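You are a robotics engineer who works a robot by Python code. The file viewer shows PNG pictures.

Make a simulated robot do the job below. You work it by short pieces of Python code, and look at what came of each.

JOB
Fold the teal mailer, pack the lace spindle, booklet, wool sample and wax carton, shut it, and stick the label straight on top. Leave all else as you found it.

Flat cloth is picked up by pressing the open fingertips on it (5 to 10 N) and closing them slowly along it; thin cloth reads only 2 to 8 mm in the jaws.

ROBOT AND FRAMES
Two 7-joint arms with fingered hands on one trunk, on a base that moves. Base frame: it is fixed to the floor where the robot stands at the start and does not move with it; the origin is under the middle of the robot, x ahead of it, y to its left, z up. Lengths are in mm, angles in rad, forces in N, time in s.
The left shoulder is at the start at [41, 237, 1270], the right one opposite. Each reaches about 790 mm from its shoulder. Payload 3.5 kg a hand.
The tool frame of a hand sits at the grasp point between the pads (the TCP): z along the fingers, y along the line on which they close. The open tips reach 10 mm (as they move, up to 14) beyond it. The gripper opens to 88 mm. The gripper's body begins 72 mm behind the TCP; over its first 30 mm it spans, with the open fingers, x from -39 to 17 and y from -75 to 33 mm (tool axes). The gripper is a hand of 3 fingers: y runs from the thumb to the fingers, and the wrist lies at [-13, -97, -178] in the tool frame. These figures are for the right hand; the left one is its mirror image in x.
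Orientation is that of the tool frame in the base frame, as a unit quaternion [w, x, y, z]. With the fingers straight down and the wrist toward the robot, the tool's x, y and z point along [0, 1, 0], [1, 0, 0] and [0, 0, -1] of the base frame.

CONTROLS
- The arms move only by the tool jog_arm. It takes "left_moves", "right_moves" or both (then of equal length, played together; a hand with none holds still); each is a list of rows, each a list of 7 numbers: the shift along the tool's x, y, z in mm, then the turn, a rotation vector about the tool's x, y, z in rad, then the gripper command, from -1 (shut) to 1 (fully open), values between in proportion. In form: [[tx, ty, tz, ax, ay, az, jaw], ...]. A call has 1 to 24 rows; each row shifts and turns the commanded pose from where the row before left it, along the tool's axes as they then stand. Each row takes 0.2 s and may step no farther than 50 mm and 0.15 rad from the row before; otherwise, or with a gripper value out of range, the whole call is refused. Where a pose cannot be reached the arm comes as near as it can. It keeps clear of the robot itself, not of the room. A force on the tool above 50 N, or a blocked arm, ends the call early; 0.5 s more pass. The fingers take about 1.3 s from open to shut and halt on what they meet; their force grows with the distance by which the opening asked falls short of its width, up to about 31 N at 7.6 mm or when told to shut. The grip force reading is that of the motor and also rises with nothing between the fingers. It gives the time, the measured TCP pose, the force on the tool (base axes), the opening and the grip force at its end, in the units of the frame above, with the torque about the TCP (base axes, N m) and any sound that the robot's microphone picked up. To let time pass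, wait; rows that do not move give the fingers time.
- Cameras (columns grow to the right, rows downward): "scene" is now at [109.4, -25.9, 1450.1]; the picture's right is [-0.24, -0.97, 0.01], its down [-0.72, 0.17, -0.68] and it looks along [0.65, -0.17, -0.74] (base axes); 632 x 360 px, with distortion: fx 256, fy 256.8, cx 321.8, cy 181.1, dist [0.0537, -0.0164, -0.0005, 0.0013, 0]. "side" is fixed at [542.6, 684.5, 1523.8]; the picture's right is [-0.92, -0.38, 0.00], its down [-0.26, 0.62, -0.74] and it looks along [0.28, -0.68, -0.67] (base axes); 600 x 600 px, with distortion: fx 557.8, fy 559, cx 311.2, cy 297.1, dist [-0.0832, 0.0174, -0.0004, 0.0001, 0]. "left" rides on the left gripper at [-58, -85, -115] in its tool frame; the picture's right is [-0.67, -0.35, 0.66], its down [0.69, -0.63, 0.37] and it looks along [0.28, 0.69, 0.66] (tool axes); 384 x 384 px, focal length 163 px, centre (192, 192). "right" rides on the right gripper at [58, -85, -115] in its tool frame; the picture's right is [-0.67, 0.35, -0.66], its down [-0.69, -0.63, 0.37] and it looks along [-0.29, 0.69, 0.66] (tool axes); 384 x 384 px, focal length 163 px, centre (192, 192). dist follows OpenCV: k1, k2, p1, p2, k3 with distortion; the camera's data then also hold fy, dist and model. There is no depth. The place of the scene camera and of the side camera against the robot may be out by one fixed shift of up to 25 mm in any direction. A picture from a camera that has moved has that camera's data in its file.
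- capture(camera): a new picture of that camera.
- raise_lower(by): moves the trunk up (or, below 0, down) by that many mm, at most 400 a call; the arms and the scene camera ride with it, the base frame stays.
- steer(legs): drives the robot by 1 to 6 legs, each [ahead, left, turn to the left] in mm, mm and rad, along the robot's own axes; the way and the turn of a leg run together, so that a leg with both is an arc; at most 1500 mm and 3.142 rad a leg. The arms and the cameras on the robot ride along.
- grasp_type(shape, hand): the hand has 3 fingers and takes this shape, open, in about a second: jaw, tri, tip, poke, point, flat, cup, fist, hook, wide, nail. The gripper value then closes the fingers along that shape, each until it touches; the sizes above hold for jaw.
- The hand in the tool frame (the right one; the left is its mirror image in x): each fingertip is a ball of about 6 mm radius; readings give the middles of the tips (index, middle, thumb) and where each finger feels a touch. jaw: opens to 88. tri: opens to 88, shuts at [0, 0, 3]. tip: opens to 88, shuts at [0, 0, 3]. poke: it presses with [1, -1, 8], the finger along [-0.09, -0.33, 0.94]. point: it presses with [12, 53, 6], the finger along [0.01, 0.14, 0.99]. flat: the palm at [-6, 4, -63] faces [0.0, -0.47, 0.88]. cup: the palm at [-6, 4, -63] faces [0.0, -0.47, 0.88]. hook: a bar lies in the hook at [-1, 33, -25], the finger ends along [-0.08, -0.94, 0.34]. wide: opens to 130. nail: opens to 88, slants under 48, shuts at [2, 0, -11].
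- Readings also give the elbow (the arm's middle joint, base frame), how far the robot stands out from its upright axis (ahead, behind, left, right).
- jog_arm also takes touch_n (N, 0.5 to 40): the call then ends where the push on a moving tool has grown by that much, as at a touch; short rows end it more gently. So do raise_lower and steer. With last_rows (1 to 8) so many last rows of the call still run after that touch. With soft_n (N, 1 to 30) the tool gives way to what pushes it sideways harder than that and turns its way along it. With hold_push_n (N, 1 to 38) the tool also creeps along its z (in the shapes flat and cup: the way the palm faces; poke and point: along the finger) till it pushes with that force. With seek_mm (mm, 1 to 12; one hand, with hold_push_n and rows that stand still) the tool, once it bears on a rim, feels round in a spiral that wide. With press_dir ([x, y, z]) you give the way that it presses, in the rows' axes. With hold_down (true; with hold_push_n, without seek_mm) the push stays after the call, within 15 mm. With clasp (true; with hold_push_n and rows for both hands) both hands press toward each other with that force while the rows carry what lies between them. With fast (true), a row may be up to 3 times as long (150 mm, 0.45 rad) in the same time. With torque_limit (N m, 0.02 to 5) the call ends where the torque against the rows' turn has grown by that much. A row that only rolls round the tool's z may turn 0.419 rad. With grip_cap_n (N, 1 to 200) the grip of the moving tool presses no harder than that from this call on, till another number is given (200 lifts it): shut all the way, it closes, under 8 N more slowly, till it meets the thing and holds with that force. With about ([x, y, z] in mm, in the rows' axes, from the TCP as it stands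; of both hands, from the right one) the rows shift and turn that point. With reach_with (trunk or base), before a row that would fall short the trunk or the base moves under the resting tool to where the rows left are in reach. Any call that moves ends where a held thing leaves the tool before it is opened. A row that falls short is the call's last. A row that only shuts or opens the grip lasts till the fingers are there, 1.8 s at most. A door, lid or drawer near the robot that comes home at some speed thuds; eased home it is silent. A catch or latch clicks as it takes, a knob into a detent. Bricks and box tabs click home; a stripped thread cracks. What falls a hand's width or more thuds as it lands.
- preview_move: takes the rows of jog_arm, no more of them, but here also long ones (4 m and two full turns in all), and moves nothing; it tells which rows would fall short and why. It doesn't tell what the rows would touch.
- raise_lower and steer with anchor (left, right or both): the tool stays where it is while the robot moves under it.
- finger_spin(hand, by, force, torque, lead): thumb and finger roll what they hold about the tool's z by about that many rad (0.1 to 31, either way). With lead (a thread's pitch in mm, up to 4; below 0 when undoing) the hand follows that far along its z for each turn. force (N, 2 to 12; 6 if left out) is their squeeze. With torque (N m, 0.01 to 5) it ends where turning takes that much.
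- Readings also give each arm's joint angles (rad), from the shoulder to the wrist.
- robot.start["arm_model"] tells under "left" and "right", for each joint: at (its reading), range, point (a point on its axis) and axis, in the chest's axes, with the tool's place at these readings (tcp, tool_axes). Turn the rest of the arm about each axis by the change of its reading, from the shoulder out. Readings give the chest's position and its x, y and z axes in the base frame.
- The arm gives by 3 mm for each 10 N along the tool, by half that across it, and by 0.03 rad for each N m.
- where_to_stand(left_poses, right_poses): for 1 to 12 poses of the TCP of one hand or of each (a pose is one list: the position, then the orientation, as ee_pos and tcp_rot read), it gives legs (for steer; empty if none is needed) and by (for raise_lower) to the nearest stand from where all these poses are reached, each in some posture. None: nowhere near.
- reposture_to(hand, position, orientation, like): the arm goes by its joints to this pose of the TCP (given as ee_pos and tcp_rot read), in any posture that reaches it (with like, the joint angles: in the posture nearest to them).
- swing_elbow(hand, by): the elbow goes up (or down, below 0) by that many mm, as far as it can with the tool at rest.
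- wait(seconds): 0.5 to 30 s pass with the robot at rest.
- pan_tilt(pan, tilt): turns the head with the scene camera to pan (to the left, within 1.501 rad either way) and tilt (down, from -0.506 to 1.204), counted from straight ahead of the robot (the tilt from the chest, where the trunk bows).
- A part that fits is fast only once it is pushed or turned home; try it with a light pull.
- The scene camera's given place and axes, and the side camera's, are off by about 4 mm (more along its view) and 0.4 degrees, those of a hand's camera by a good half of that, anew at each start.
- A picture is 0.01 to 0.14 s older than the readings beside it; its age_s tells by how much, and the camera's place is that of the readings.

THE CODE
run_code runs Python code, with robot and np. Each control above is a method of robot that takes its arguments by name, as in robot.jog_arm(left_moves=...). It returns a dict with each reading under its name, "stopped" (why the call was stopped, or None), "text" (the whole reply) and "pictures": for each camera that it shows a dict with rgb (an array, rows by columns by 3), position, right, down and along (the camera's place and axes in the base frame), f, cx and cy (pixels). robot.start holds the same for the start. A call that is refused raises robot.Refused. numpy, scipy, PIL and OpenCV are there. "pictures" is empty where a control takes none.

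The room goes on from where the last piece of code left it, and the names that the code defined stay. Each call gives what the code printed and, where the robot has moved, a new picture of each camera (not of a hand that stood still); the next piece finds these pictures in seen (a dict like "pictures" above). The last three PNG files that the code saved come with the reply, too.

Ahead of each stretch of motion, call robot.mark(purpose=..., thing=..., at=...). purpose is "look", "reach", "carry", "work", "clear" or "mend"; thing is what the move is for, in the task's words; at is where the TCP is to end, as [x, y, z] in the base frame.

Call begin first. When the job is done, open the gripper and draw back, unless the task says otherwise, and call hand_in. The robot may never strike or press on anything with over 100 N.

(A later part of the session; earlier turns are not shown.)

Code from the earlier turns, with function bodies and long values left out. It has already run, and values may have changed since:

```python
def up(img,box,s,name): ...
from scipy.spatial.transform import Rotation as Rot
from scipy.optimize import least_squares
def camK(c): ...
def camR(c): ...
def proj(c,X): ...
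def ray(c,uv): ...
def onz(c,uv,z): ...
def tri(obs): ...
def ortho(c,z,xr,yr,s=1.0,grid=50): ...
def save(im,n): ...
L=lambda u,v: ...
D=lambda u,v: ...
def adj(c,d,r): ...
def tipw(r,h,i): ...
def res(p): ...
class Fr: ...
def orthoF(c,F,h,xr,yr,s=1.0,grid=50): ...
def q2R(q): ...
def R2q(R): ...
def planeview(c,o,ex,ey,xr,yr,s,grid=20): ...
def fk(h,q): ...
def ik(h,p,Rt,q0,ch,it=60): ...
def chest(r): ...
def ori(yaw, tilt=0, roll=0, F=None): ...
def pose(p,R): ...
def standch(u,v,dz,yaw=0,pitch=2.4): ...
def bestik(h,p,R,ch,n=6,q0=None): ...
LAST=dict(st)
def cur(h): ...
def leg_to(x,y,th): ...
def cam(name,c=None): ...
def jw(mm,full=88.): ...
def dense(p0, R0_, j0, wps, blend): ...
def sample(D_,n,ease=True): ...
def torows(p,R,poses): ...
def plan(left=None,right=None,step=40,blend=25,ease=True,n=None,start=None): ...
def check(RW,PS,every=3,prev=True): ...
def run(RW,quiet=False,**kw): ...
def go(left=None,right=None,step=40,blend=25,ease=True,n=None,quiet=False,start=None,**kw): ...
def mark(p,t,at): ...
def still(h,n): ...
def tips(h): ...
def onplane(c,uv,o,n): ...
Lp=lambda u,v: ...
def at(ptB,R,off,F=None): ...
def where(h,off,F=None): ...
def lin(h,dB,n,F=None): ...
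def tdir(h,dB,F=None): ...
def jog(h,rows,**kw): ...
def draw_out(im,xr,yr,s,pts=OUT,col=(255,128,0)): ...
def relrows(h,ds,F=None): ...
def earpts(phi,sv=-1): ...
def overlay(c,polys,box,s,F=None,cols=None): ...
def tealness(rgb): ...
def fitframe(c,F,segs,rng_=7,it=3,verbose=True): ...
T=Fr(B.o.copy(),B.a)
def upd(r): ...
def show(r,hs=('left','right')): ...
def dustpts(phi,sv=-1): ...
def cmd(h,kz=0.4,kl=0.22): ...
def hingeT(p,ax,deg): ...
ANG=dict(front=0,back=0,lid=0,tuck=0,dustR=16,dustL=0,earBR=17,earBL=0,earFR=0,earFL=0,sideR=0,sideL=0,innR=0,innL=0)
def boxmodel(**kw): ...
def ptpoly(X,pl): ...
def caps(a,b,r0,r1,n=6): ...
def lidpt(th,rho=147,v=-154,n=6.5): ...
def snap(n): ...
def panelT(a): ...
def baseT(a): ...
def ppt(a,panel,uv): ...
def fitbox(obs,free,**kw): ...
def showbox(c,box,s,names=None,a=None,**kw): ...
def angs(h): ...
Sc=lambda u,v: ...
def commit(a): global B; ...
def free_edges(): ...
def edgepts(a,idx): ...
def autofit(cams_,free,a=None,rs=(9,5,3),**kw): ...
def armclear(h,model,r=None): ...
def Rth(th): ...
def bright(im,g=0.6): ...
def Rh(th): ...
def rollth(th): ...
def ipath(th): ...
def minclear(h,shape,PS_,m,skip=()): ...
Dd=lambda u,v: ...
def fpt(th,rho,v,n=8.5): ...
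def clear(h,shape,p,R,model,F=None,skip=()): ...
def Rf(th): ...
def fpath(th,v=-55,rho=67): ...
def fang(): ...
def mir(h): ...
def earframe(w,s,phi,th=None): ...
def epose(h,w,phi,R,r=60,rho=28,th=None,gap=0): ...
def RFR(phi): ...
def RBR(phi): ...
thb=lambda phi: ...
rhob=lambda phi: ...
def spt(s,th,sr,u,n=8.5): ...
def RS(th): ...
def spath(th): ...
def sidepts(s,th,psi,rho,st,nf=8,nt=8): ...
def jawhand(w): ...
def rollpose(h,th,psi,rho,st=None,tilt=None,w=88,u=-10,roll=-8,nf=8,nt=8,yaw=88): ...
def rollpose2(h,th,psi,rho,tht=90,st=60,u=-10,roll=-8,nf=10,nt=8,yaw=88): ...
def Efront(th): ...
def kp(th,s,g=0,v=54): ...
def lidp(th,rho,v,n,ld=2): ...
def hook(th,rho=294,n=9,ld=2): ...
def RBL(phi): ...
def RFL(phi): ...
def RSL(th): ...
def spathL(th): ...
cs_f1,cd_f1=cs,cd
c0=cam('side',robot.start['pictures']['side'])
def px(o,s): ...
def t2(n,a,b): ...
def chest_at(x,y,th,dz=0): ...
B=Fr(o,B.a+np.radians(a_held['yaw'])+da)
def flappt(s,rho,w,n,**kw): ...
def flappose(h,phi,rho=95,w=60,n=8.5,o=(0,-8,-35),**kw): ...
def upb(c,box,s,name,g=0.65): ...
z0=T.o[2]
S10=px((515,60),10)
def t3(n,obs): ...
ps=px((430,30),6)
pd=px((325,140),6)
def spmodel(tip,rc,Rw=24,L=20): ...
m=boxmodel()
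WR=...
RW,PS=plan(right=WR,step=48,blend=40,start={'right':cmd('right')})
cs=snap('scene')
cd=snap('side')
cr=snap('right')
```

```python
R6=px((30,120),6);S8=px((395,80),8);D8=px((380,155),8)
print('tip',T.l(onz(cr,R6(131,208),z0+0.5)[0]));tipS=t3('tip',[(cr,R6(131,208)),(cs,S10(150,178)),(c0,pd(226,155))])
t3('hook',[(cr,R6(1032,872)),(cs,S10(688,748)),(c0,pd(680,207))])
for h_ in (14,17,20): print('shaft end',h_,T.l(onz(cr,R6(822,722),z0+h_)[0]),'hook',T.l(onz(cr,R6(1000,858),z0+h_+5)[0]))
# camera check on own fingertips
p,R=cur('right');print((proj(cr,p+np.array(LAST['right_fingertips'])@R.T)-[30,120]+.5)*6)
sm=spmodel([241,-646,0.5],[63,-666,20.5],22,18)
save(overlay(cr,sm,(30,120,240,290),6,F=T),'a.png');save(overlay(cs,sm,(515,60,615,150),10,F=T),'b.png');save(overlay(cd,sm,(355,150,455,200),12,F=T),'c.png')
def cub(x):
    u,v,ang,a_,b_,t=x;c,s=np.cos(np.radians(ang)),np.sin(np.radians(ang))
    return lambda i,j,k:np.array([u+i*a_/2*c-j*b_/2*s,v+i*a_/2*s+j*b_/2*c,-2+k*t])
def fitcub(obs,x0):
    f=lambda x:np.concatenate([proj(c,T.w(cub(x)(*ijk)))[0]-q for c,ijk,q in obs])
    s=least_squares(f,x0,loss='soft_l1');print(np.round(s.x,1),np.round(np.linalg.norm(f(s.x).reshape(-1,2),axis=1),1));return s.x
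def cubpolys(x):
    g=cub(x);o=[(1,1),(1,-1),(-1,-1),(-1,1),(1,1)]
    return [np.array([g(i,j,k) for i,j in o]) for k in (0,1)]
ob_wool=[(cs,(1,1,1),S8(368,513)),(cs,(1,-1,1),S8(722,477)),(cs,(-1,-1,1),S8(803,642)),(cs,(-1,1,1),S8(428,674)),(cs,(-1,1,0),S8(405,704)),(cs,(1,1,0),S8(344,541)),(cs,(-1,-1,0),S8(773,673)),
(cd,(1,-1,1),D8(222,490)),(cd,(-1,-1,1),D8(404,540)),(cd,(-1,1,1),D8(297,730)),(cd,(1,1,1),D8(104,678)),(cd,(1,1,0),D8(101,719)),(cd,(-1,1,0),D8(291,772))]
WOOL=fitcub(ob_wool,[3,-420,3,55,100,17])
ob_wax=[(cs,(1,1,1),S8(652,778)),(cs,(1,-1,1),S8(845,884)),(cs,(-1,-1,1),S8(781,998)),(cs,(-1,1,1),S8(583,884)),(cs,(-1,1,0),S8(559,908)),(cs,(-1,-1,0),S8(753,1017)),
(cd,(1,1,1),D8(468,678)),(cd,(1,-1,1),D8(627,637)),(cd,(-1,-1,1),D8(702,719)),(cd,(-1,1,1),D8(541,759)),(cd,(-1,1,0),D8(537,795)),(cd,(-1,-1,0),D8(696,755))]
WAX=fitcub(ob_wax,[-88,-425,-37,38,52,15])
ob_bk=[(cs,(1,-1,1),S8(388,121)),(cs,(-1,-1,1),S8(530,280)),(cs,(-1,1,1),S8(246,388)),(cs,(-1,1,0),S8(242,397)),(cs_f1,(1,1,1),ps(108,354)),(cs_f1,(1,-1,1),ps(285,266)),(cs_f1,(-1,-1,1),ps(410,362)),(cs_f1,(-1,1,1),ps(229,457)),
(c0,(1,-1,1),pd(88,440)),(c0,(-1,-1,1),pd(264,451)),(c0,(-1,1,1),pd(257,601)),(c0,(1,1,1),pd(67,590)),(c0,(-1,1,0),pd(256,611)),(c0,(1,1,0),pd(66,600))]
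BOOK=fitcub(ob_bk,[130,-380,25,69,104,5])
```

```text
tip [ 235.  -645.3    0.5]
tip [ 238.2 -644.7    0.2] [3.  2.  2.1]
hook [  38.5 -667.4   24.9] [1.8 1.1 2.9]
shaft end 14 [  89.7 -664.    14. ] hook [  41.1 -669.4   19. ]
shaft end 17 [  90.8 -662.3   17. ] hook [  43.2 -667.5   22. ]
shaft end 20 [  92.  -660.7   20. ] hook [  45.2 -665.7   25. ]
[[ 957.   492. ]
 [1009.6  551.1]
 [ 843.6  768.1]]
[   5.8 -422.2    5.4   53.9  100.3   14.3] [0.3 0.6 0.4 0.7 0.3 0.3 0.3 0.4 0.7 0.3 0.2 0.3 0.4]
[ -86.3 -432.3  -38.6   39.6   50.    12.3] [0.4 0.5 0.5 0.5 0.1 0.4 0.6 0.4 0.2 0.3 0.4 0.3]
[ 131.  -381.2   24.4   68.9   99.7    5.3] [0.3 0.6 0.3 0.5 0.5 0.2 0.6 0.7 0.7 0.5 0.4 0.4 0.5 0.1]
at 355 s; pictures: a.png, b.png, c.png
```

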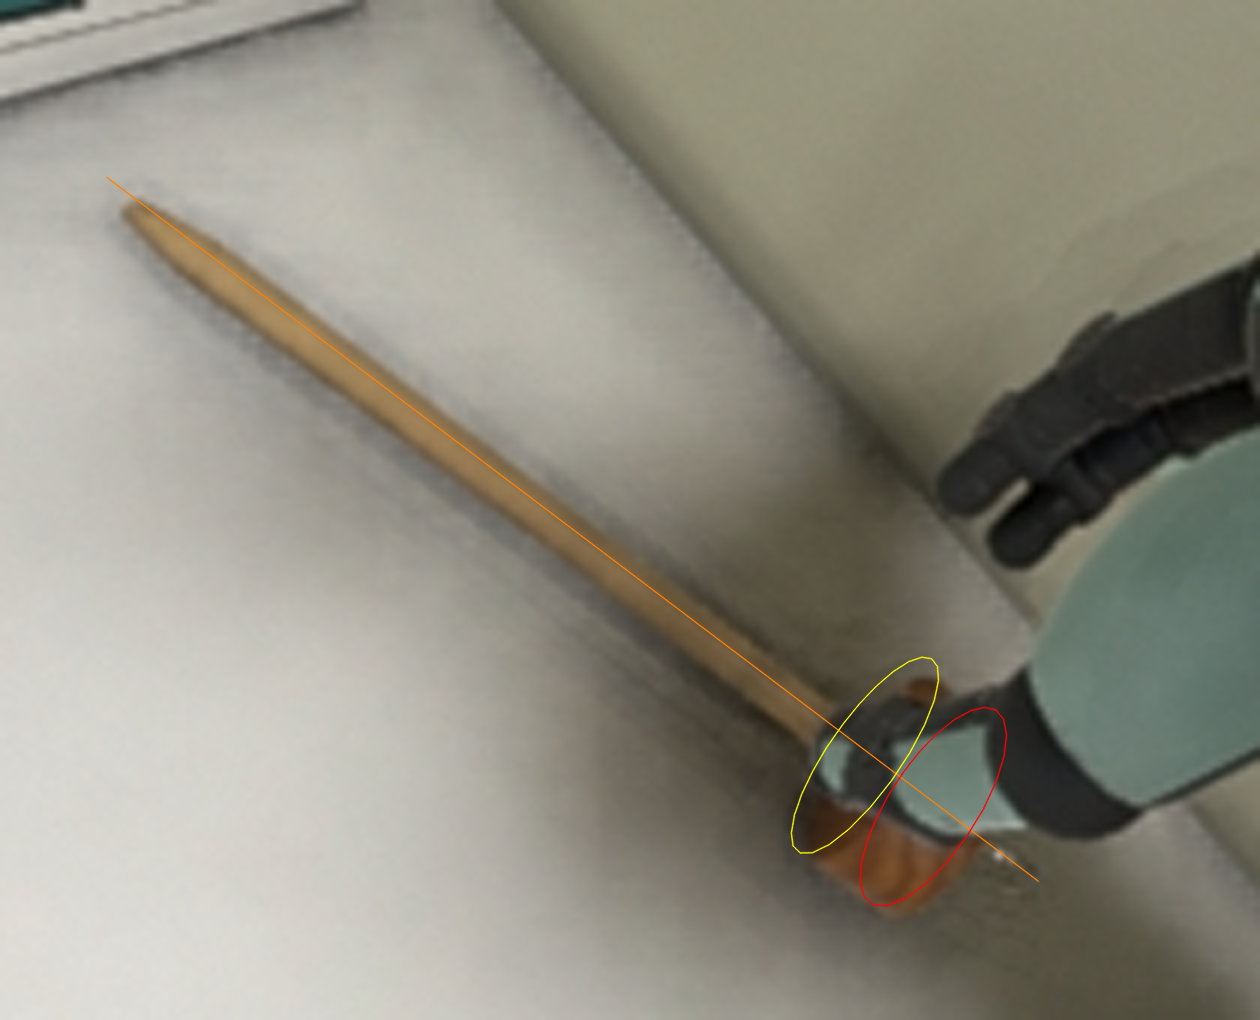

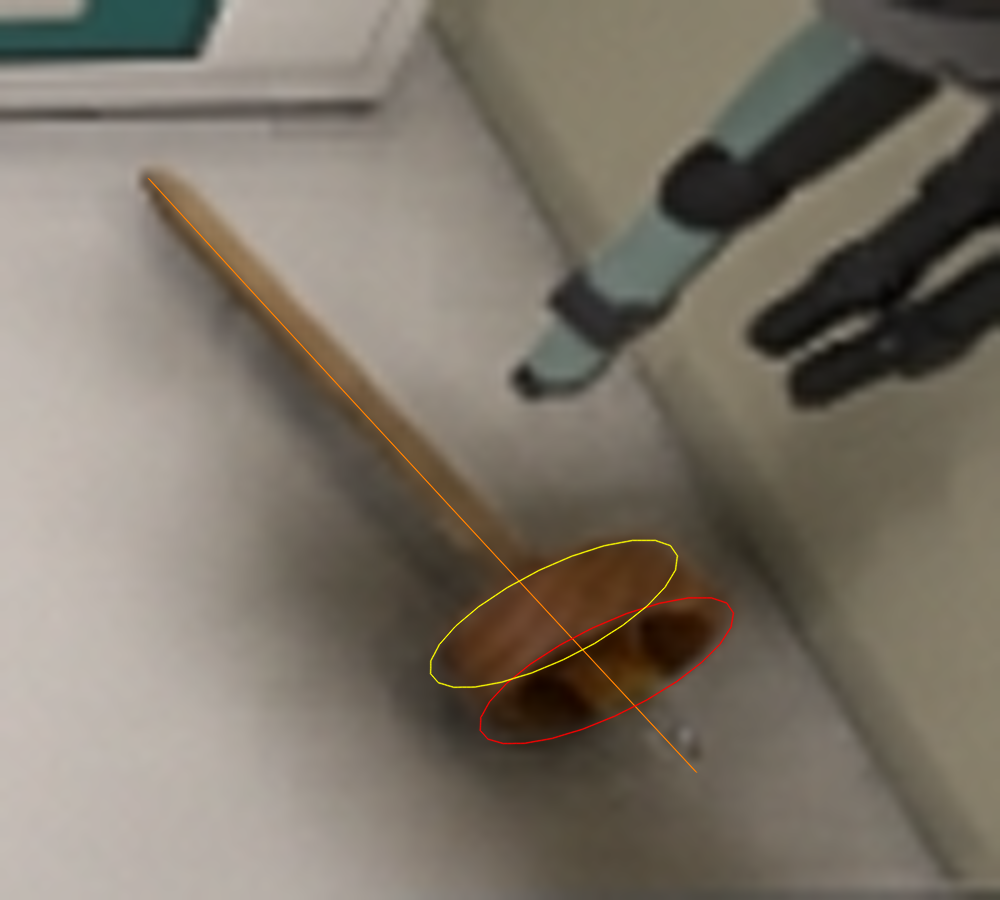

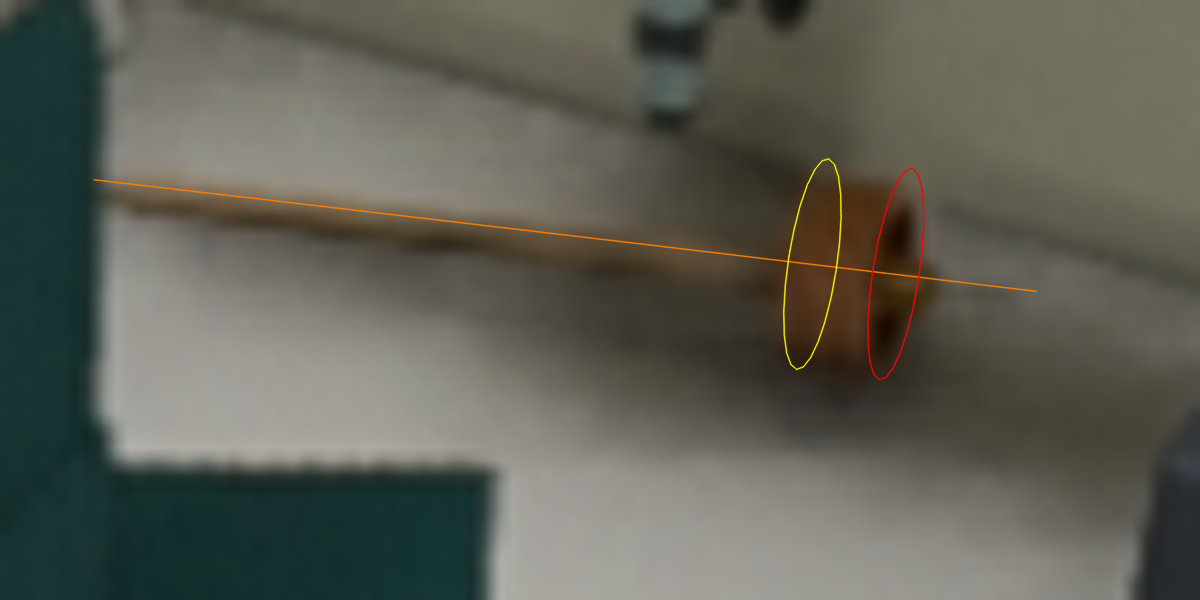

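```python
Rg=ori(-83.6,0,0,F=T);pg=T.w([106.5,-660.5,14.5])
mark('reach','lace spindle',pg)
RW,PS=plan(right=[(pg,Rg,jw(28))],step=18)
RW['right']+=[[0,0,0,0,0,0,-1.0]]
r=run(RW,grip_cap_n=10)
print(T.l(cur('right')[0]),LAST['right_fingertips'])
```

```text
t 358.0 stopped None
  ( left F [ 1.3 -0.5 -0.4] hold None elb h 306 )
  right B [ 199.4 -596.    15. ] F [ 0.7 -0.2 -0.1] w 0.5 gf 9.8 elb [-110.7 -494.3  248.1] q [ 62.  59. -51.  51.  70. -96. 121.]
     right_touch [[4.9, -1.8, 2.0], [-9.9, 1.7, -0.7], [0.2, -7.7, 1.3]]
[ 106.  -660.7   15. ] [[4.2, 2.1, 3.8], [-8.6, 6.2, 3.4], [-1.0, -12.1, 2.8]]
at 358 s; pictures: scene, right, side
```

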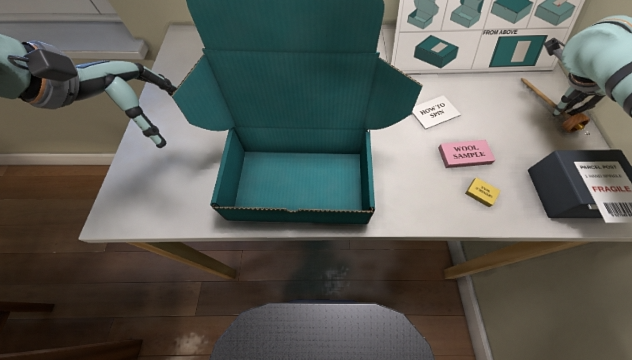

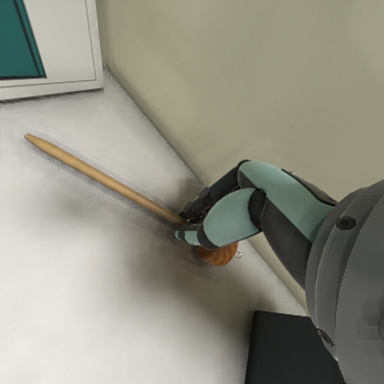

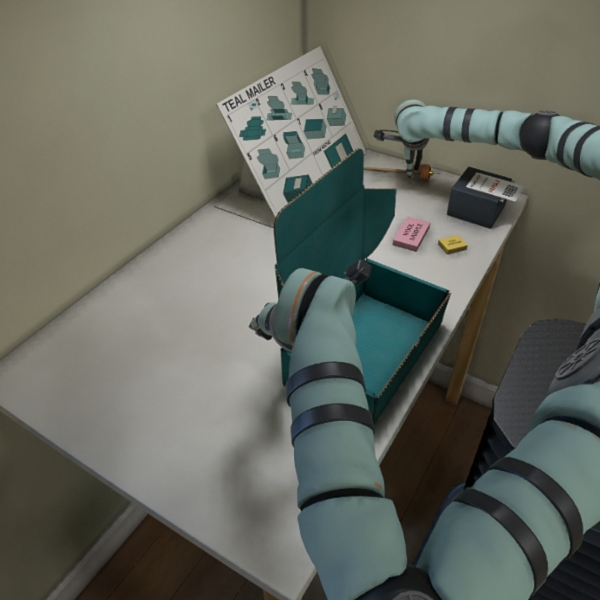

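```python
cs=snap('scene');cd=snap('side');cr=snap('right')
upb(cr,(10,110,270,290),5,'a.png',0.7);upb(cs,(505,50,615,150),10,'b.png',0.8);upb(cd,(355,150,455,200),12,'c.png',0.8)
p,R=cur('right')
X=onz(cr,(25.5,135.5),z0+0.5)[0];print(T.l(X),(X-p)@R)
X=onz(cr,(241,255),z0+23)[0];print(T.l(X),(X-p)@R)
```

```text
[ 232.2 -622.     0.5] [129.5 -25.8  14.5]
[  33.8 -681.2   23. ] [-73.9  13.1  -8.1]
at 358 s; pictures: a.png, b.png, c.png
```

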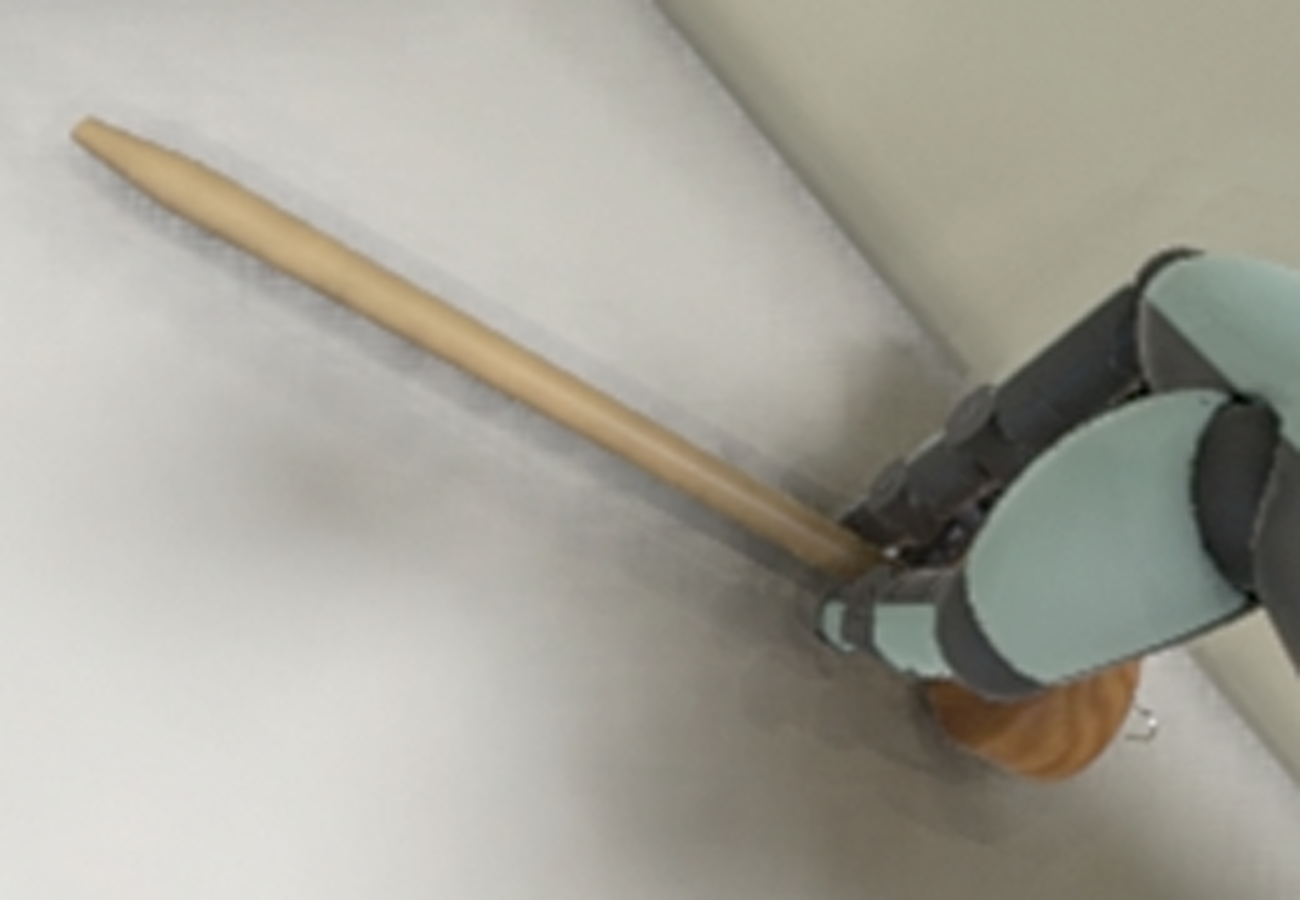

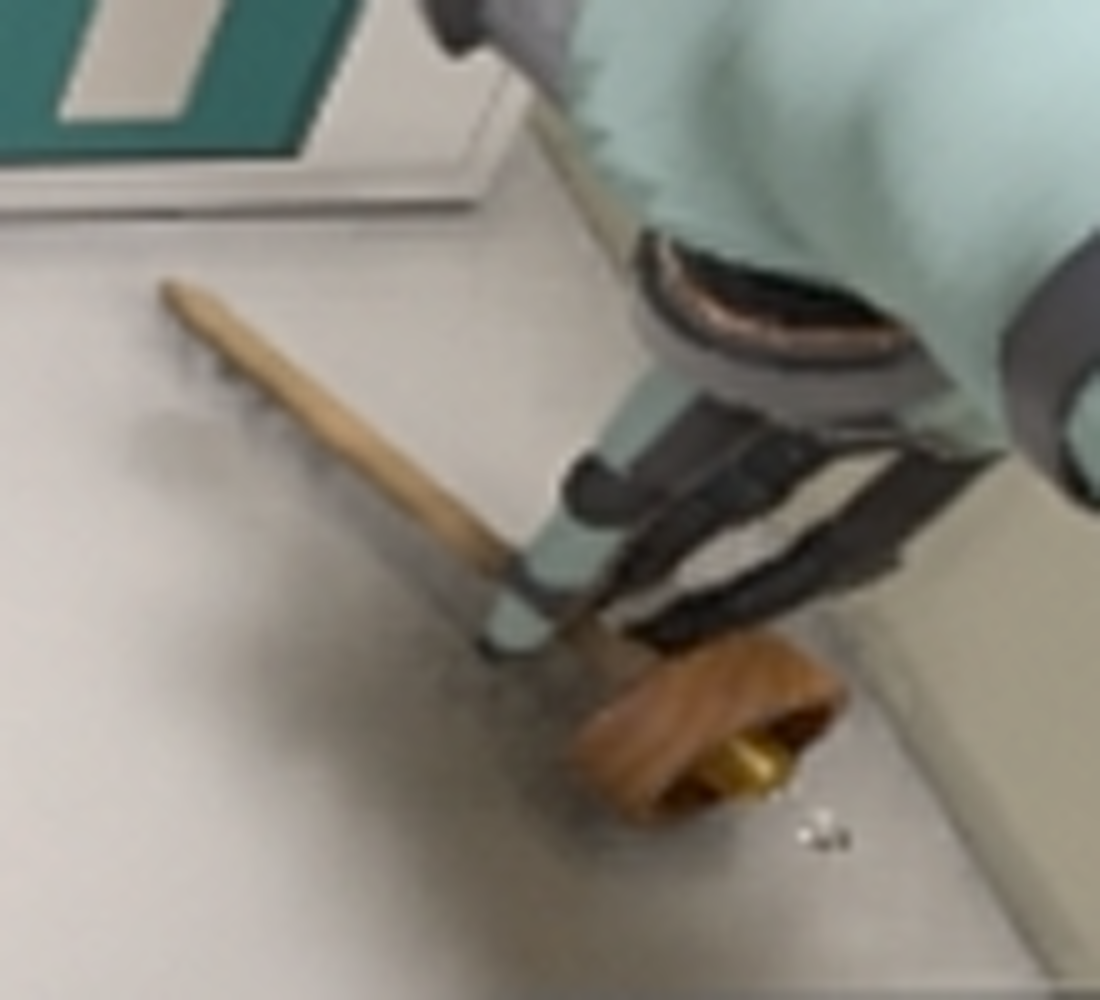

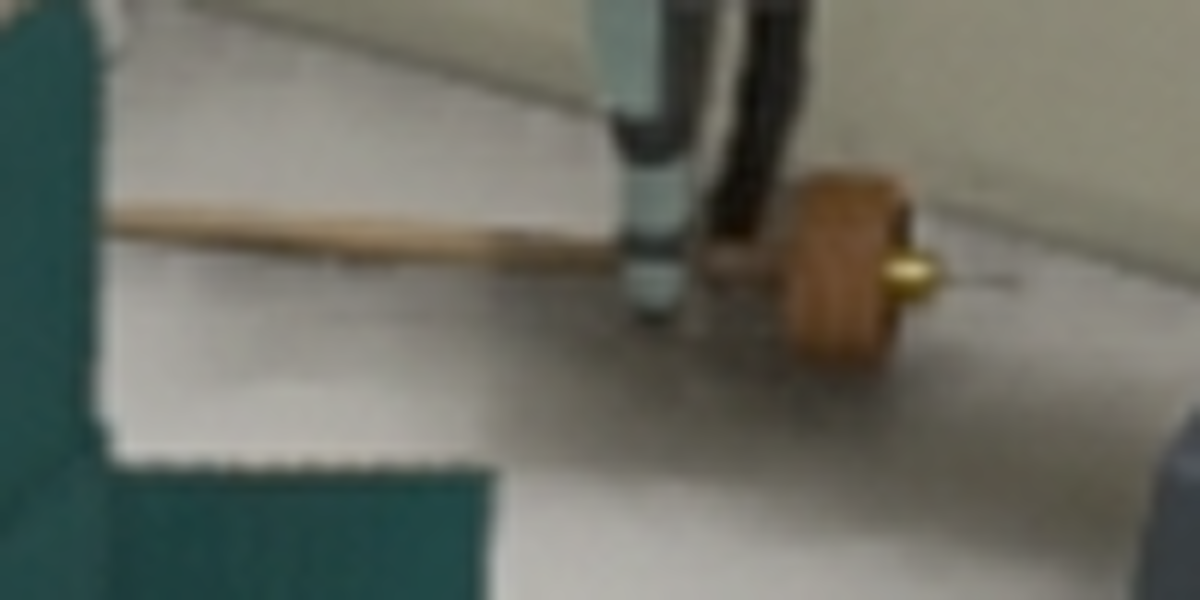

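```python
pg,Rg=cur('right')
tipT=np.array([132,-26,14.5]);hookT=np.array([-71,10,-8.]);axT=(tipT-hookT)/np.linalg.norm(tipT-hookT)
SP={'shaft':[(hookT+axT*s_,4.) for s_ in np.linspace(0,207,12)],'whorl':[(hookT+axT*36,24.)]}
def sp_ori(head,tilt):
    d=Rg@axT;h0=np.arctan2(d[1],d[0])
    return Rot.from_euler('z',B.a+np.radians(head)-h0).as_matrix()@Rg@Rot.from_rotvec(-axT*np.radians(tilt)).as_matrix()
Rf=sp_ori(90,10);print(B.R.T@Rf@[0,0,1],B.R.T@Rf@tipT)
WR=[(T.w([101,-655,62]),sp_ori(22,0),-1),(B.w([45,-430,112]),sp_ori(62,-6),-1),(B.w([-8,-290,114]),sp_ori(86,-10),-1),(B.w([-4,-170,114]),sp_ori(90,-8),-1),(B.w([14,-36,114]),sp_ori(90,0),-1),(B.w([41,-31,52]),sp_ori(90,9),-1),(B.w([43,-31,26]),Rf,-1)]
RW,PS=plan(right=WR,step=42,blend=30)
print(len(RW['right']));check(RW,PS,every=2)
ANG.update(dustR=30);m=boxmodel()
H_=dict(jawhand(8));H_.update(SP)
print(minclear('right',H_,PS['right'][2:-1],m))
H_=dict(jawhand(22));H_.update(SP);print(clear('right',H_,B.w([43,-31,17]),Rf,m))
```

```text
[ 0.2  0.  -1. ] [ -2.5 134.5 -14.9]
20
right 1 tcp [ 183.5 -579.    63.8] err 0 q [  60.   67.  -48.   67.   77. -104.  123.] elb [-136.6 -524.7  266.6] wr [ 147.6 -489.7  242.5]
right 3 tcp [ 130.2 -521.7   83.5] err 0 q [  53.   79.  -45.   95.   84. -106.  126.] elb [-184.1 -561.7  290. ] wr [  78.8 -448.3  265.6]
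right 5 tcp [  75.9 -463.2  101.7] err 0 q [  48.   87.  -42.  115.   88. -103.  124.] elb [-216.6 -578.8  318.4] wr [  13.4 -409.5  287.2]
right 7 tcp [  32.3 -396.3  112.5] err 0 q [  49.   89.  -41.  129.   91. -104.  123.] elb [-220.4 -580.2  327. ] wr [ -35.  -362.3  301. ]
right 9 tcp [   2.7 -318.4  113.6] err 0 q [  56.   80.  -45.  137.   96. -113.  127.] elb [-183.6 -562.6  304.1] wr [ -63.2 -301.6  304.8]
right 11 tcp [  -6.2 -237.   114. ] err 0 q [  67.   66.  -54.  138.  101. -125.  140.] elb [-118.4 -511.4  282.5] wr [ -74.  -228.5  305.2]
right 13 tcp [  -1.7 -153.7  114. ] err 0 q [  78.   50.  -64.  132.  104. -133.  153.] elb [ -61.7 -434.2  280.4] wr [ -76.8 -148.1  302.5]
right 15 tcp [  9.3 -71.1 114. ] err 0 q [  86.   34.  -71.  121.  102. -137.  162.] elb [ -32.1 -349.1  284.3] wr [-81.6 -66.2 295.4]
right 17 tcp [ 32.8 -32.5  70. ] err 0 q [  80.   25.  -75.  113.   82. -136.  158.] elb [ -39.1 -313.2  234.8] wr [-83.4 -29.3 236.4]
right 19 tcp [ 43. -31.  26.] err 0 q [  75.   23.  -79.  109.   67. -129.  153.] elb [ -50.1 -313.2  205.1] wr [-83.7 -28.6 184.6]
every row is in reach
right fingertips at the last pose, as now bent (base frame): [[750.0, -1.0, 824.0], [750.0, -15.0, 826.0], [735.0, -1.0, 823.0]]
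{'palm': '15 dustR', 'wrist': '43 front', 'cam': '46 front', 'index': '10 back', 'middle': '10 lid', 'thumb': '26 sideR', 'shaft': '13 sideR', 'whorl': '12 sideR'}
{'palm': '17 lid', 'wrist': '24 front', 'cam': '25 front', 'index': '4 back', 'middle': '5 back', 'thumb': '5 base', 'shaft': '-3 base', 'whorl': '-4 base'}
at 358 s; pictures: scene, side
```

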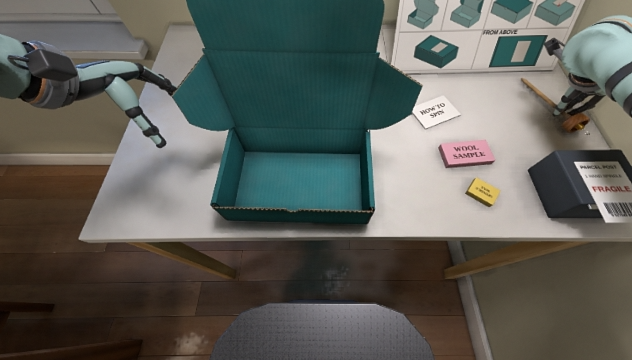

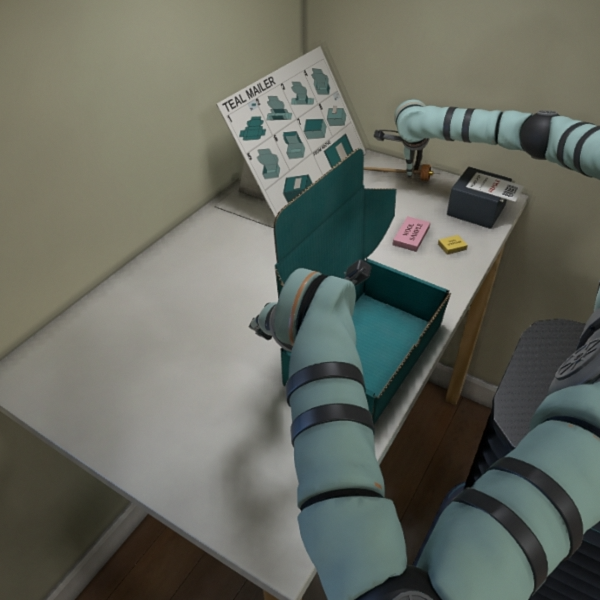

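```python
WR=[(T.w([102,-656,62]),sp_ori(21,0),-1),(B.w([45,-430,116]),sp_ori(62,-6),-1)]
mark('carry','lace spindle',B.w([42,-31,17]))
r=go(right=WR,step=40,blend=30)
cr=snap('right');p,R=cur('right')
print(LAST['right_fingertips'])
save(overlay(cr,[B.l(p+np.array([hookT,tipT])@R.T)],(0,80,290,300),4),'a.png')
```

```text
t 361.1 stopped None
  ( left F [-0.5 -0.7  0.2] hold None elb h 306 )
  right B [  44.4 -431.8  114.3] F [ 1.3  0.5 -0.9] w 0.1 gf 4.2 elb [-234.8 -582.9  338.5] q [  47.   92.  -40.  125.   91. -101.  122.]
     right_touch [None, [-14.7, 24.1, -21.0], [8.4, -18.0, -40.7]]
[[5.6, -1.2, 2.5], [-9.8, 6.0, 3.7], [-3.8, -4.3, 2.3]]
at 361 s; pictures: scene, right, side, a.png
```

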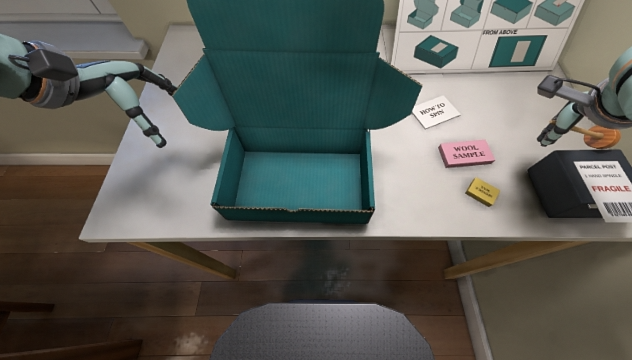

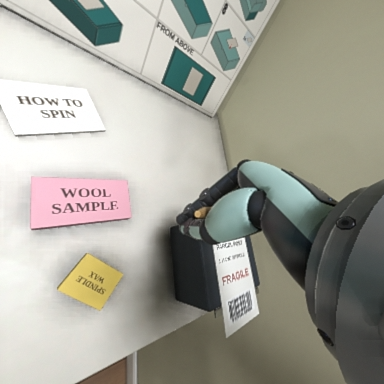

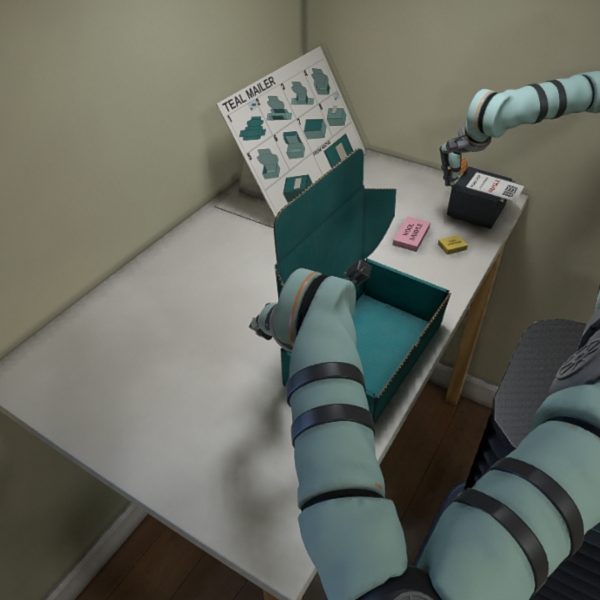

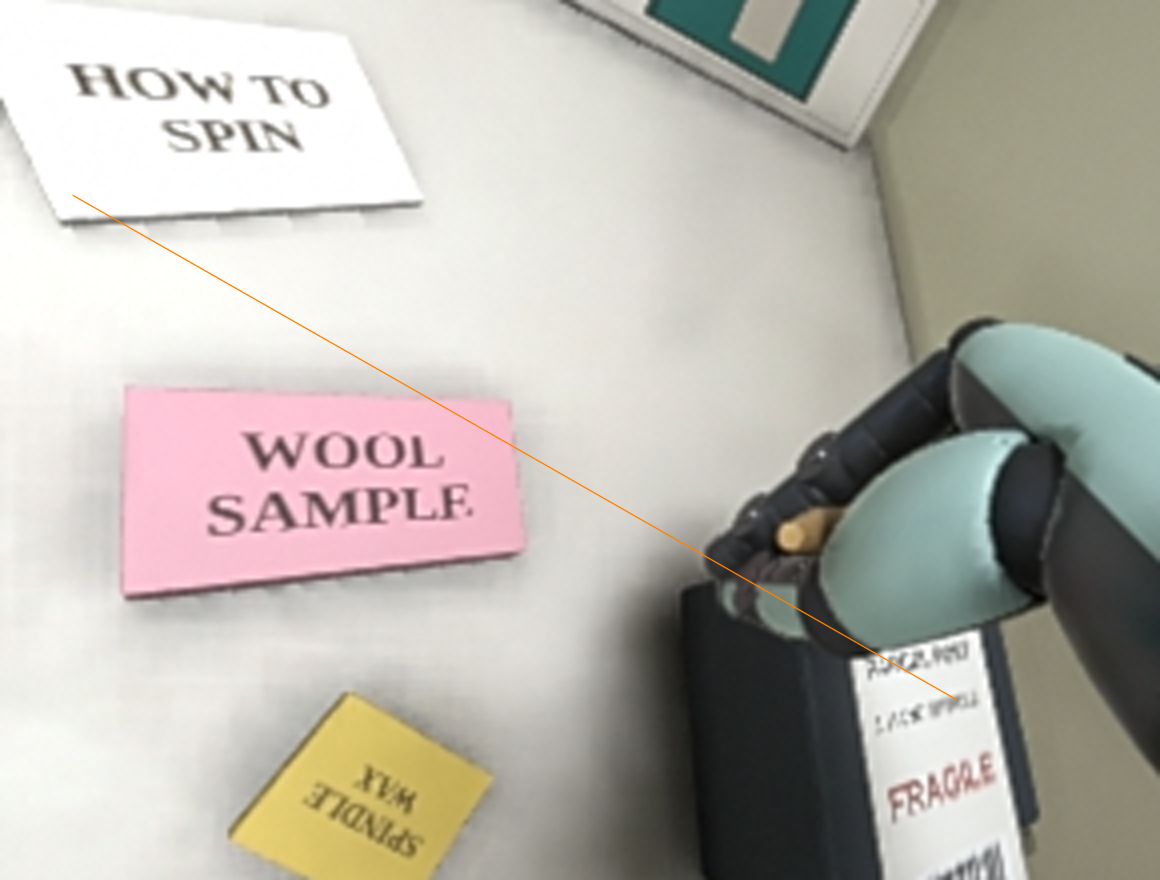

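```python
cs=snap('scene');cd=snap('side');cr=snap('right')
upb(cs,(510,60,632,190),9,'a.png',0.7);upb(cd,(420,100,530,220),9,'b.png',0.7);upb(cr,(160,150,290,280),8,'c.png',0.6)
print(T.l(p),angs('right'),LAST['right_fingertips'],LAST['right_touch'],LAST['right_torque'])
```

```text
[ -41.4 -489.6  114.3] [-38.4  -1.   -6.1] [[5.6, -1.2, 2.5], [-9.8, 6.0, 3.7], [-3.8, -4.3, 2.3]] [None, [-14.7, 24.1, -21.0], [8.4, -18.0, -40.7]] [0.01, 0.01, 0.02]
at 361 s; pictures: a.png, b.png, c.png
```

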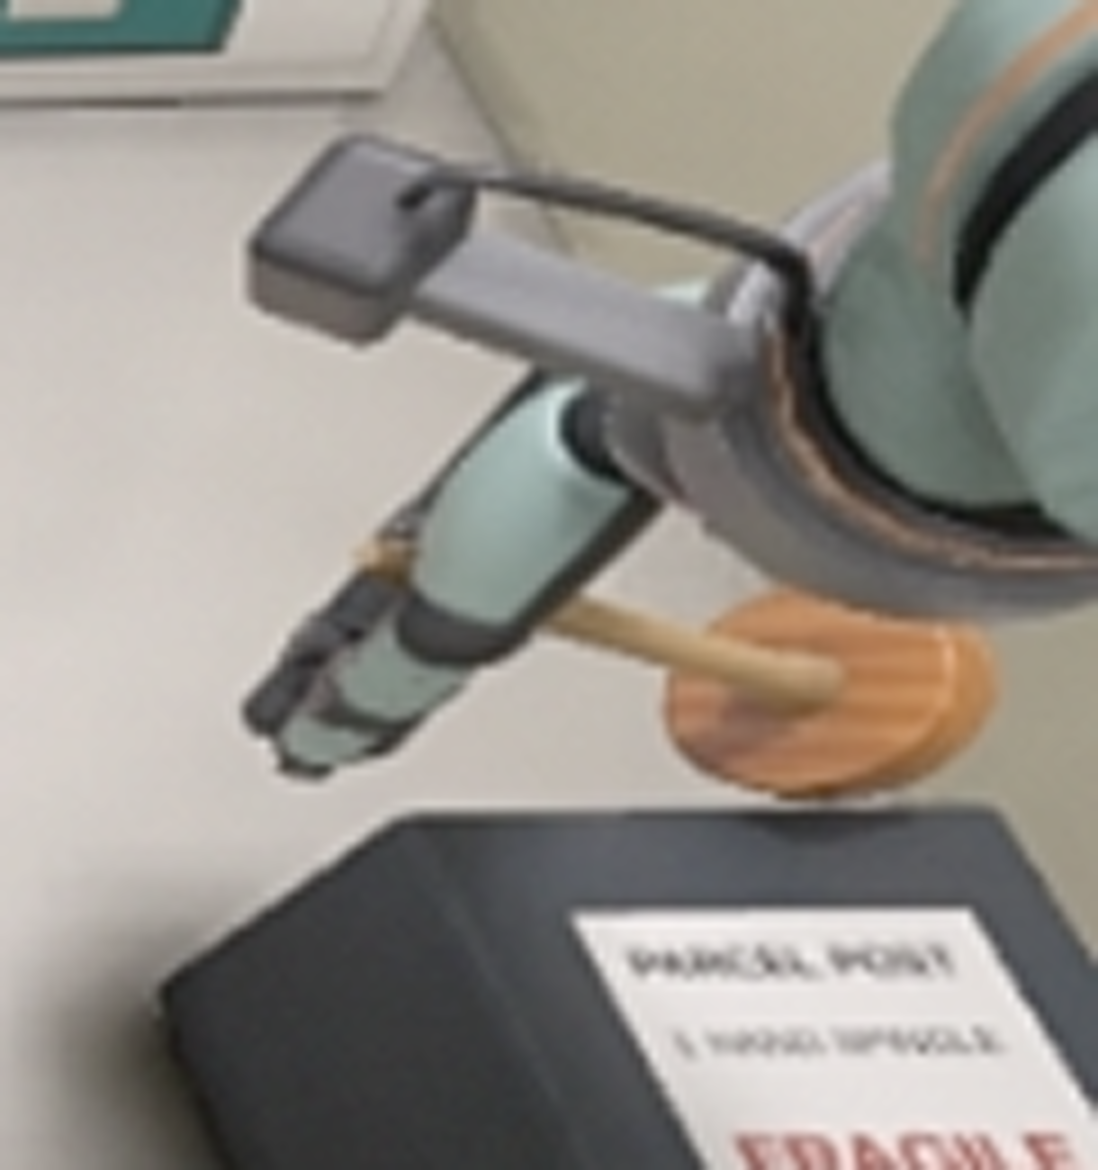

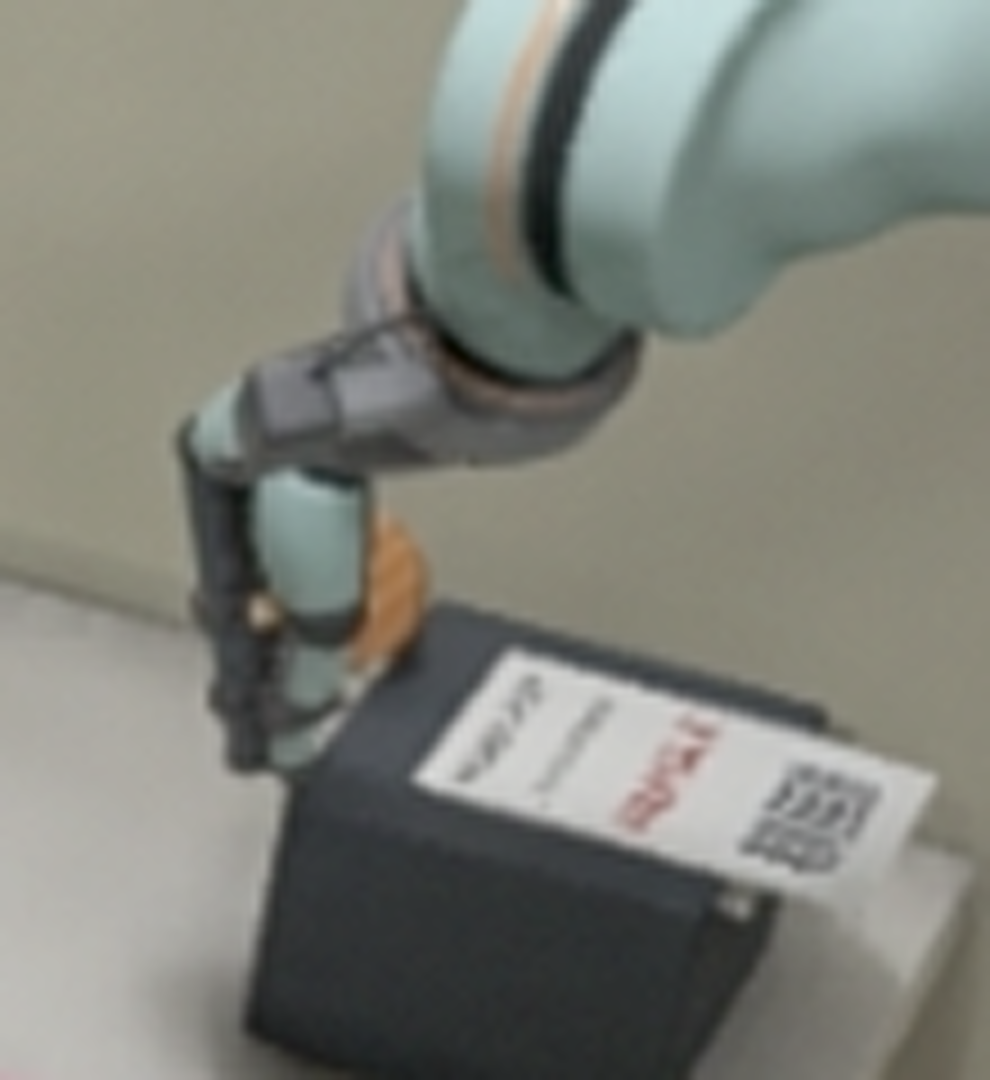

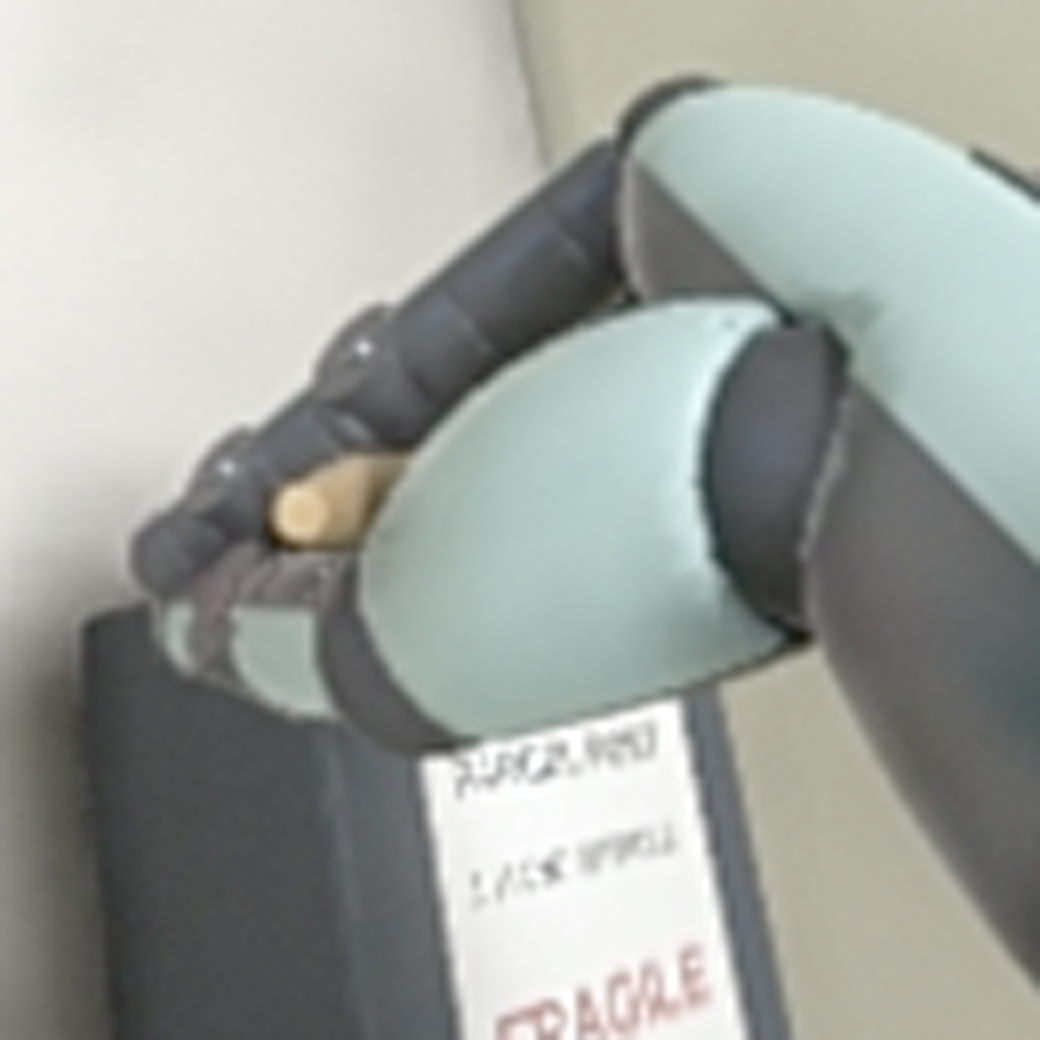

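```python
S9=px((510,60),9);D9=px((420,100),9);R8=px((160,150),8)
p,R=cur('right')
tp=t3('tip',[(cs,S9(360,553)),(cd,D9(258,610)),(cr,R8(297,513))]);print('tool',(T.w(tp)-p)@R)
wc=t3('whorl back centre',[(cs,S9(815,682)),(cd,D9(358,590))]);print('tool',(T.w(wc)-p)@R,np.linalg.norm(wc-tp))
o=cs['position'];v=ray(cs,S9(815,682))[0]
for s_ in np.arange(560,760,10):
    X=T.l(o+v*s_)
    if abs(np.linalg.norm(X-tp)-157)<14: print(s_,X,np.linalg.norm(X-tp).round(1),((proj(cd,T.w(X))[0]-[420,100]+.5)*9).round(),((T.w(X)-p)@R).round())
t3('disp top far right',[(cs,S9(997,806)),(cd,D9(443,603))]);t3('disp top far left',[(cs,S9(405,818)),(cd,D9(288,805))])
t3('label FL',[(cs,S9(570,911)),(cd,D9(414,779))]);t3('label FR',[(cs,S9(971,908)),(cd,D9(510,648))])
cr_w=cr
```

```text
tip [ -42.5 -457.   166.7] [1.1 1.9 2.1]
tool [ 22.9 -27.7 -50.2]
whorl back centre [ -24.7 -600.3  101.3] [3.1 3.1]
tool [-72.4  86.3   5.1] 158.56892616662182
680 [ -28.7 -591.2  111.5] 145.8 [365. 562.] [-68.  76.  -4.]
690 [ -24.6 -598.4  105.9] 154.9 [355. 565.] [-71.  85.   1.]
700 [ -20.5 -605.6  100.4] 164.2 [345. 569.] [-74.  93.   5.]
disp top far right [ -31.7 -665.8   67.9] [2.5 2.5]
disp top far left [ -31.  -548.5   65.4] [2.1 2.1]
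label FL [ -57.6 -565.4   72. ] [1.3 1.3]
label FR [ -56.5 -646.8   69.8] [1.4 1.4]
at 361 s; pictures: none, as the robot has not moved
```

```python
p,R=cur('right')
aT=np.array([-0.604,0.726,0.328]);nT=np.array([0.77,0.64,0.])
def gdir(Rn): return Rn.T@[0,0,-1.]
best=None
for sg in (1,-1):
    Rn=R@Rot.from_rotvec(aT*sg*np.radians(14)).as_matrix();print(sg,gdir(Rn)@nT,gdir(Rn)@aT)
    if gdir(Rn)@nT>0.2: best=Rn
for sg in (1,-1):
    Rn=best@Rot.from_rotvec(nT*sg*np.radians(5)).as_matrix()
    if gdir(Rn)@aT<gdir(best)@aT: Rs=Rn
print(gdir(R)@nT,gdir(R)@aT,gdir(Rs)@nT,gdir(Rs)@aT)
wT=np.array([-80,97,6.])
WR=[(T.w([-5,-494,96]),Rs,-1),(T.w([62,-512,48]),Rs,-1),(T.w([74,-516,28]),Rs,-1)]
RW,PS=plan(right=WR,step=16,blend=15)
for pp,RR,_ in PS['right']: print(T.l(pp),'whorl',T.l(pp+RR@wT),'tip',T.l(pp+RR@[23,-28,-50]))
check(RW,PS,every=4)
```

```text
1 -0.14206446101324852 0.39262492667068416
-1 0.3015606570929624 0.39262492667068416
0.0821934534784829 0.39262492667068416 0.3015606570929625 0.3153244514407869
[ -38.2 -490.   112.6] whorl [ -17.6 -613.4   98.6] tip [ -38.8 -456.6  164.6]
[ -31.6 -490.8  109.3] whorl [  -9.  -614.    97.1] tip [ -31.  -456.4  160.6]
[ -25.1 -491.6  106.1] whorl [  -0.4 -614.5   95.4] tip [ -23.3 -456.1  156.6]
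[ -18.5 -492.4  102.8] whorl [   8.3 -615.    93.7] tip [ -15.7 -455.9  152.5]
[ -12.  -493.2   99.5] whorl [  17.  -615.4   91.8] tip [  -8.1 -455.6  148.4]
[  -4.3 -494.5   95.1] whorl [  26.5 -616.4   88.5] tip [   0.4 -456.   143.2]
[   6.4 -497.1   87.9] whorl [  37.7 -618.8   81.6] tip [  11.3 -458.3  135.7]
[  18.6 -500.3   79.1] whorl [  49.9 -622.1   72.9] tip [  23.5 -461.6  127. ]
[  30.8 -503.6   70.4] whorl [  62.1 -625.4   64.2] tip [  35.7 -464.9  118.2]
[  43.  -506.9   61.6] whorl [  74.3 -628.6   55.4] tip [  47.9 -468.2  109.5]
[  55.  -510.1   52.7] whorl [  86.3 -631.9   46.5] tip [  60.  -471.4  100.6]
[  65.1 -513.1   42. ] whorl [  96.5 -634.8   35.8] tip [  70.1 -474.4   89.8]
[  71.3 -515.1   32.5] whorl [ 102.6 -636.8   26.3] tip [  76.2 -476.4   80.4]
[  74. -516.   28.] whorl [ 105.4 -637.8   21.8] tip [  79.  -477.3   75.8]
right 3 tcp [  67.4 -433.5  102.8] err 0 q [  53.   83.  -44.  115.   95. -111.  115.] elb [-196.2 -569.   308.7] wr [  21.5 -382.1  293.7]
right 7 tcp [ 104.9 -439.8   79.1] err 0 q [  56.   74.  -47.  102.   92. -113.  106.] elb [-163.5 -547.5  280.4] wr [  70.8 -381.4  270.5]
right 11 tcp [ 151.9 -450.4   42. ] err 0 q [  57.   65.  -47.   87.   83. -107.   96.] elb [-138.2 -521.4  250.1] wr [ 117.9 -392.   233.4]
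right 13 tcp [ 160.9 -452.9   28. ] err 0 q [  57.   63.  -47.   83.   80. -104.   93.] elb [-133.3 -514.5  242.1] wr [ 126.8 -394.5  219.4]
every row is in reach
right fingertips at the last pose, as now bent (base frame): [[786.0, -436.0, 830.0], [780.0, -451.0, 831.0], [778.0, -439.0, 832.0]]
at 361 s; pictures: scene, side
```

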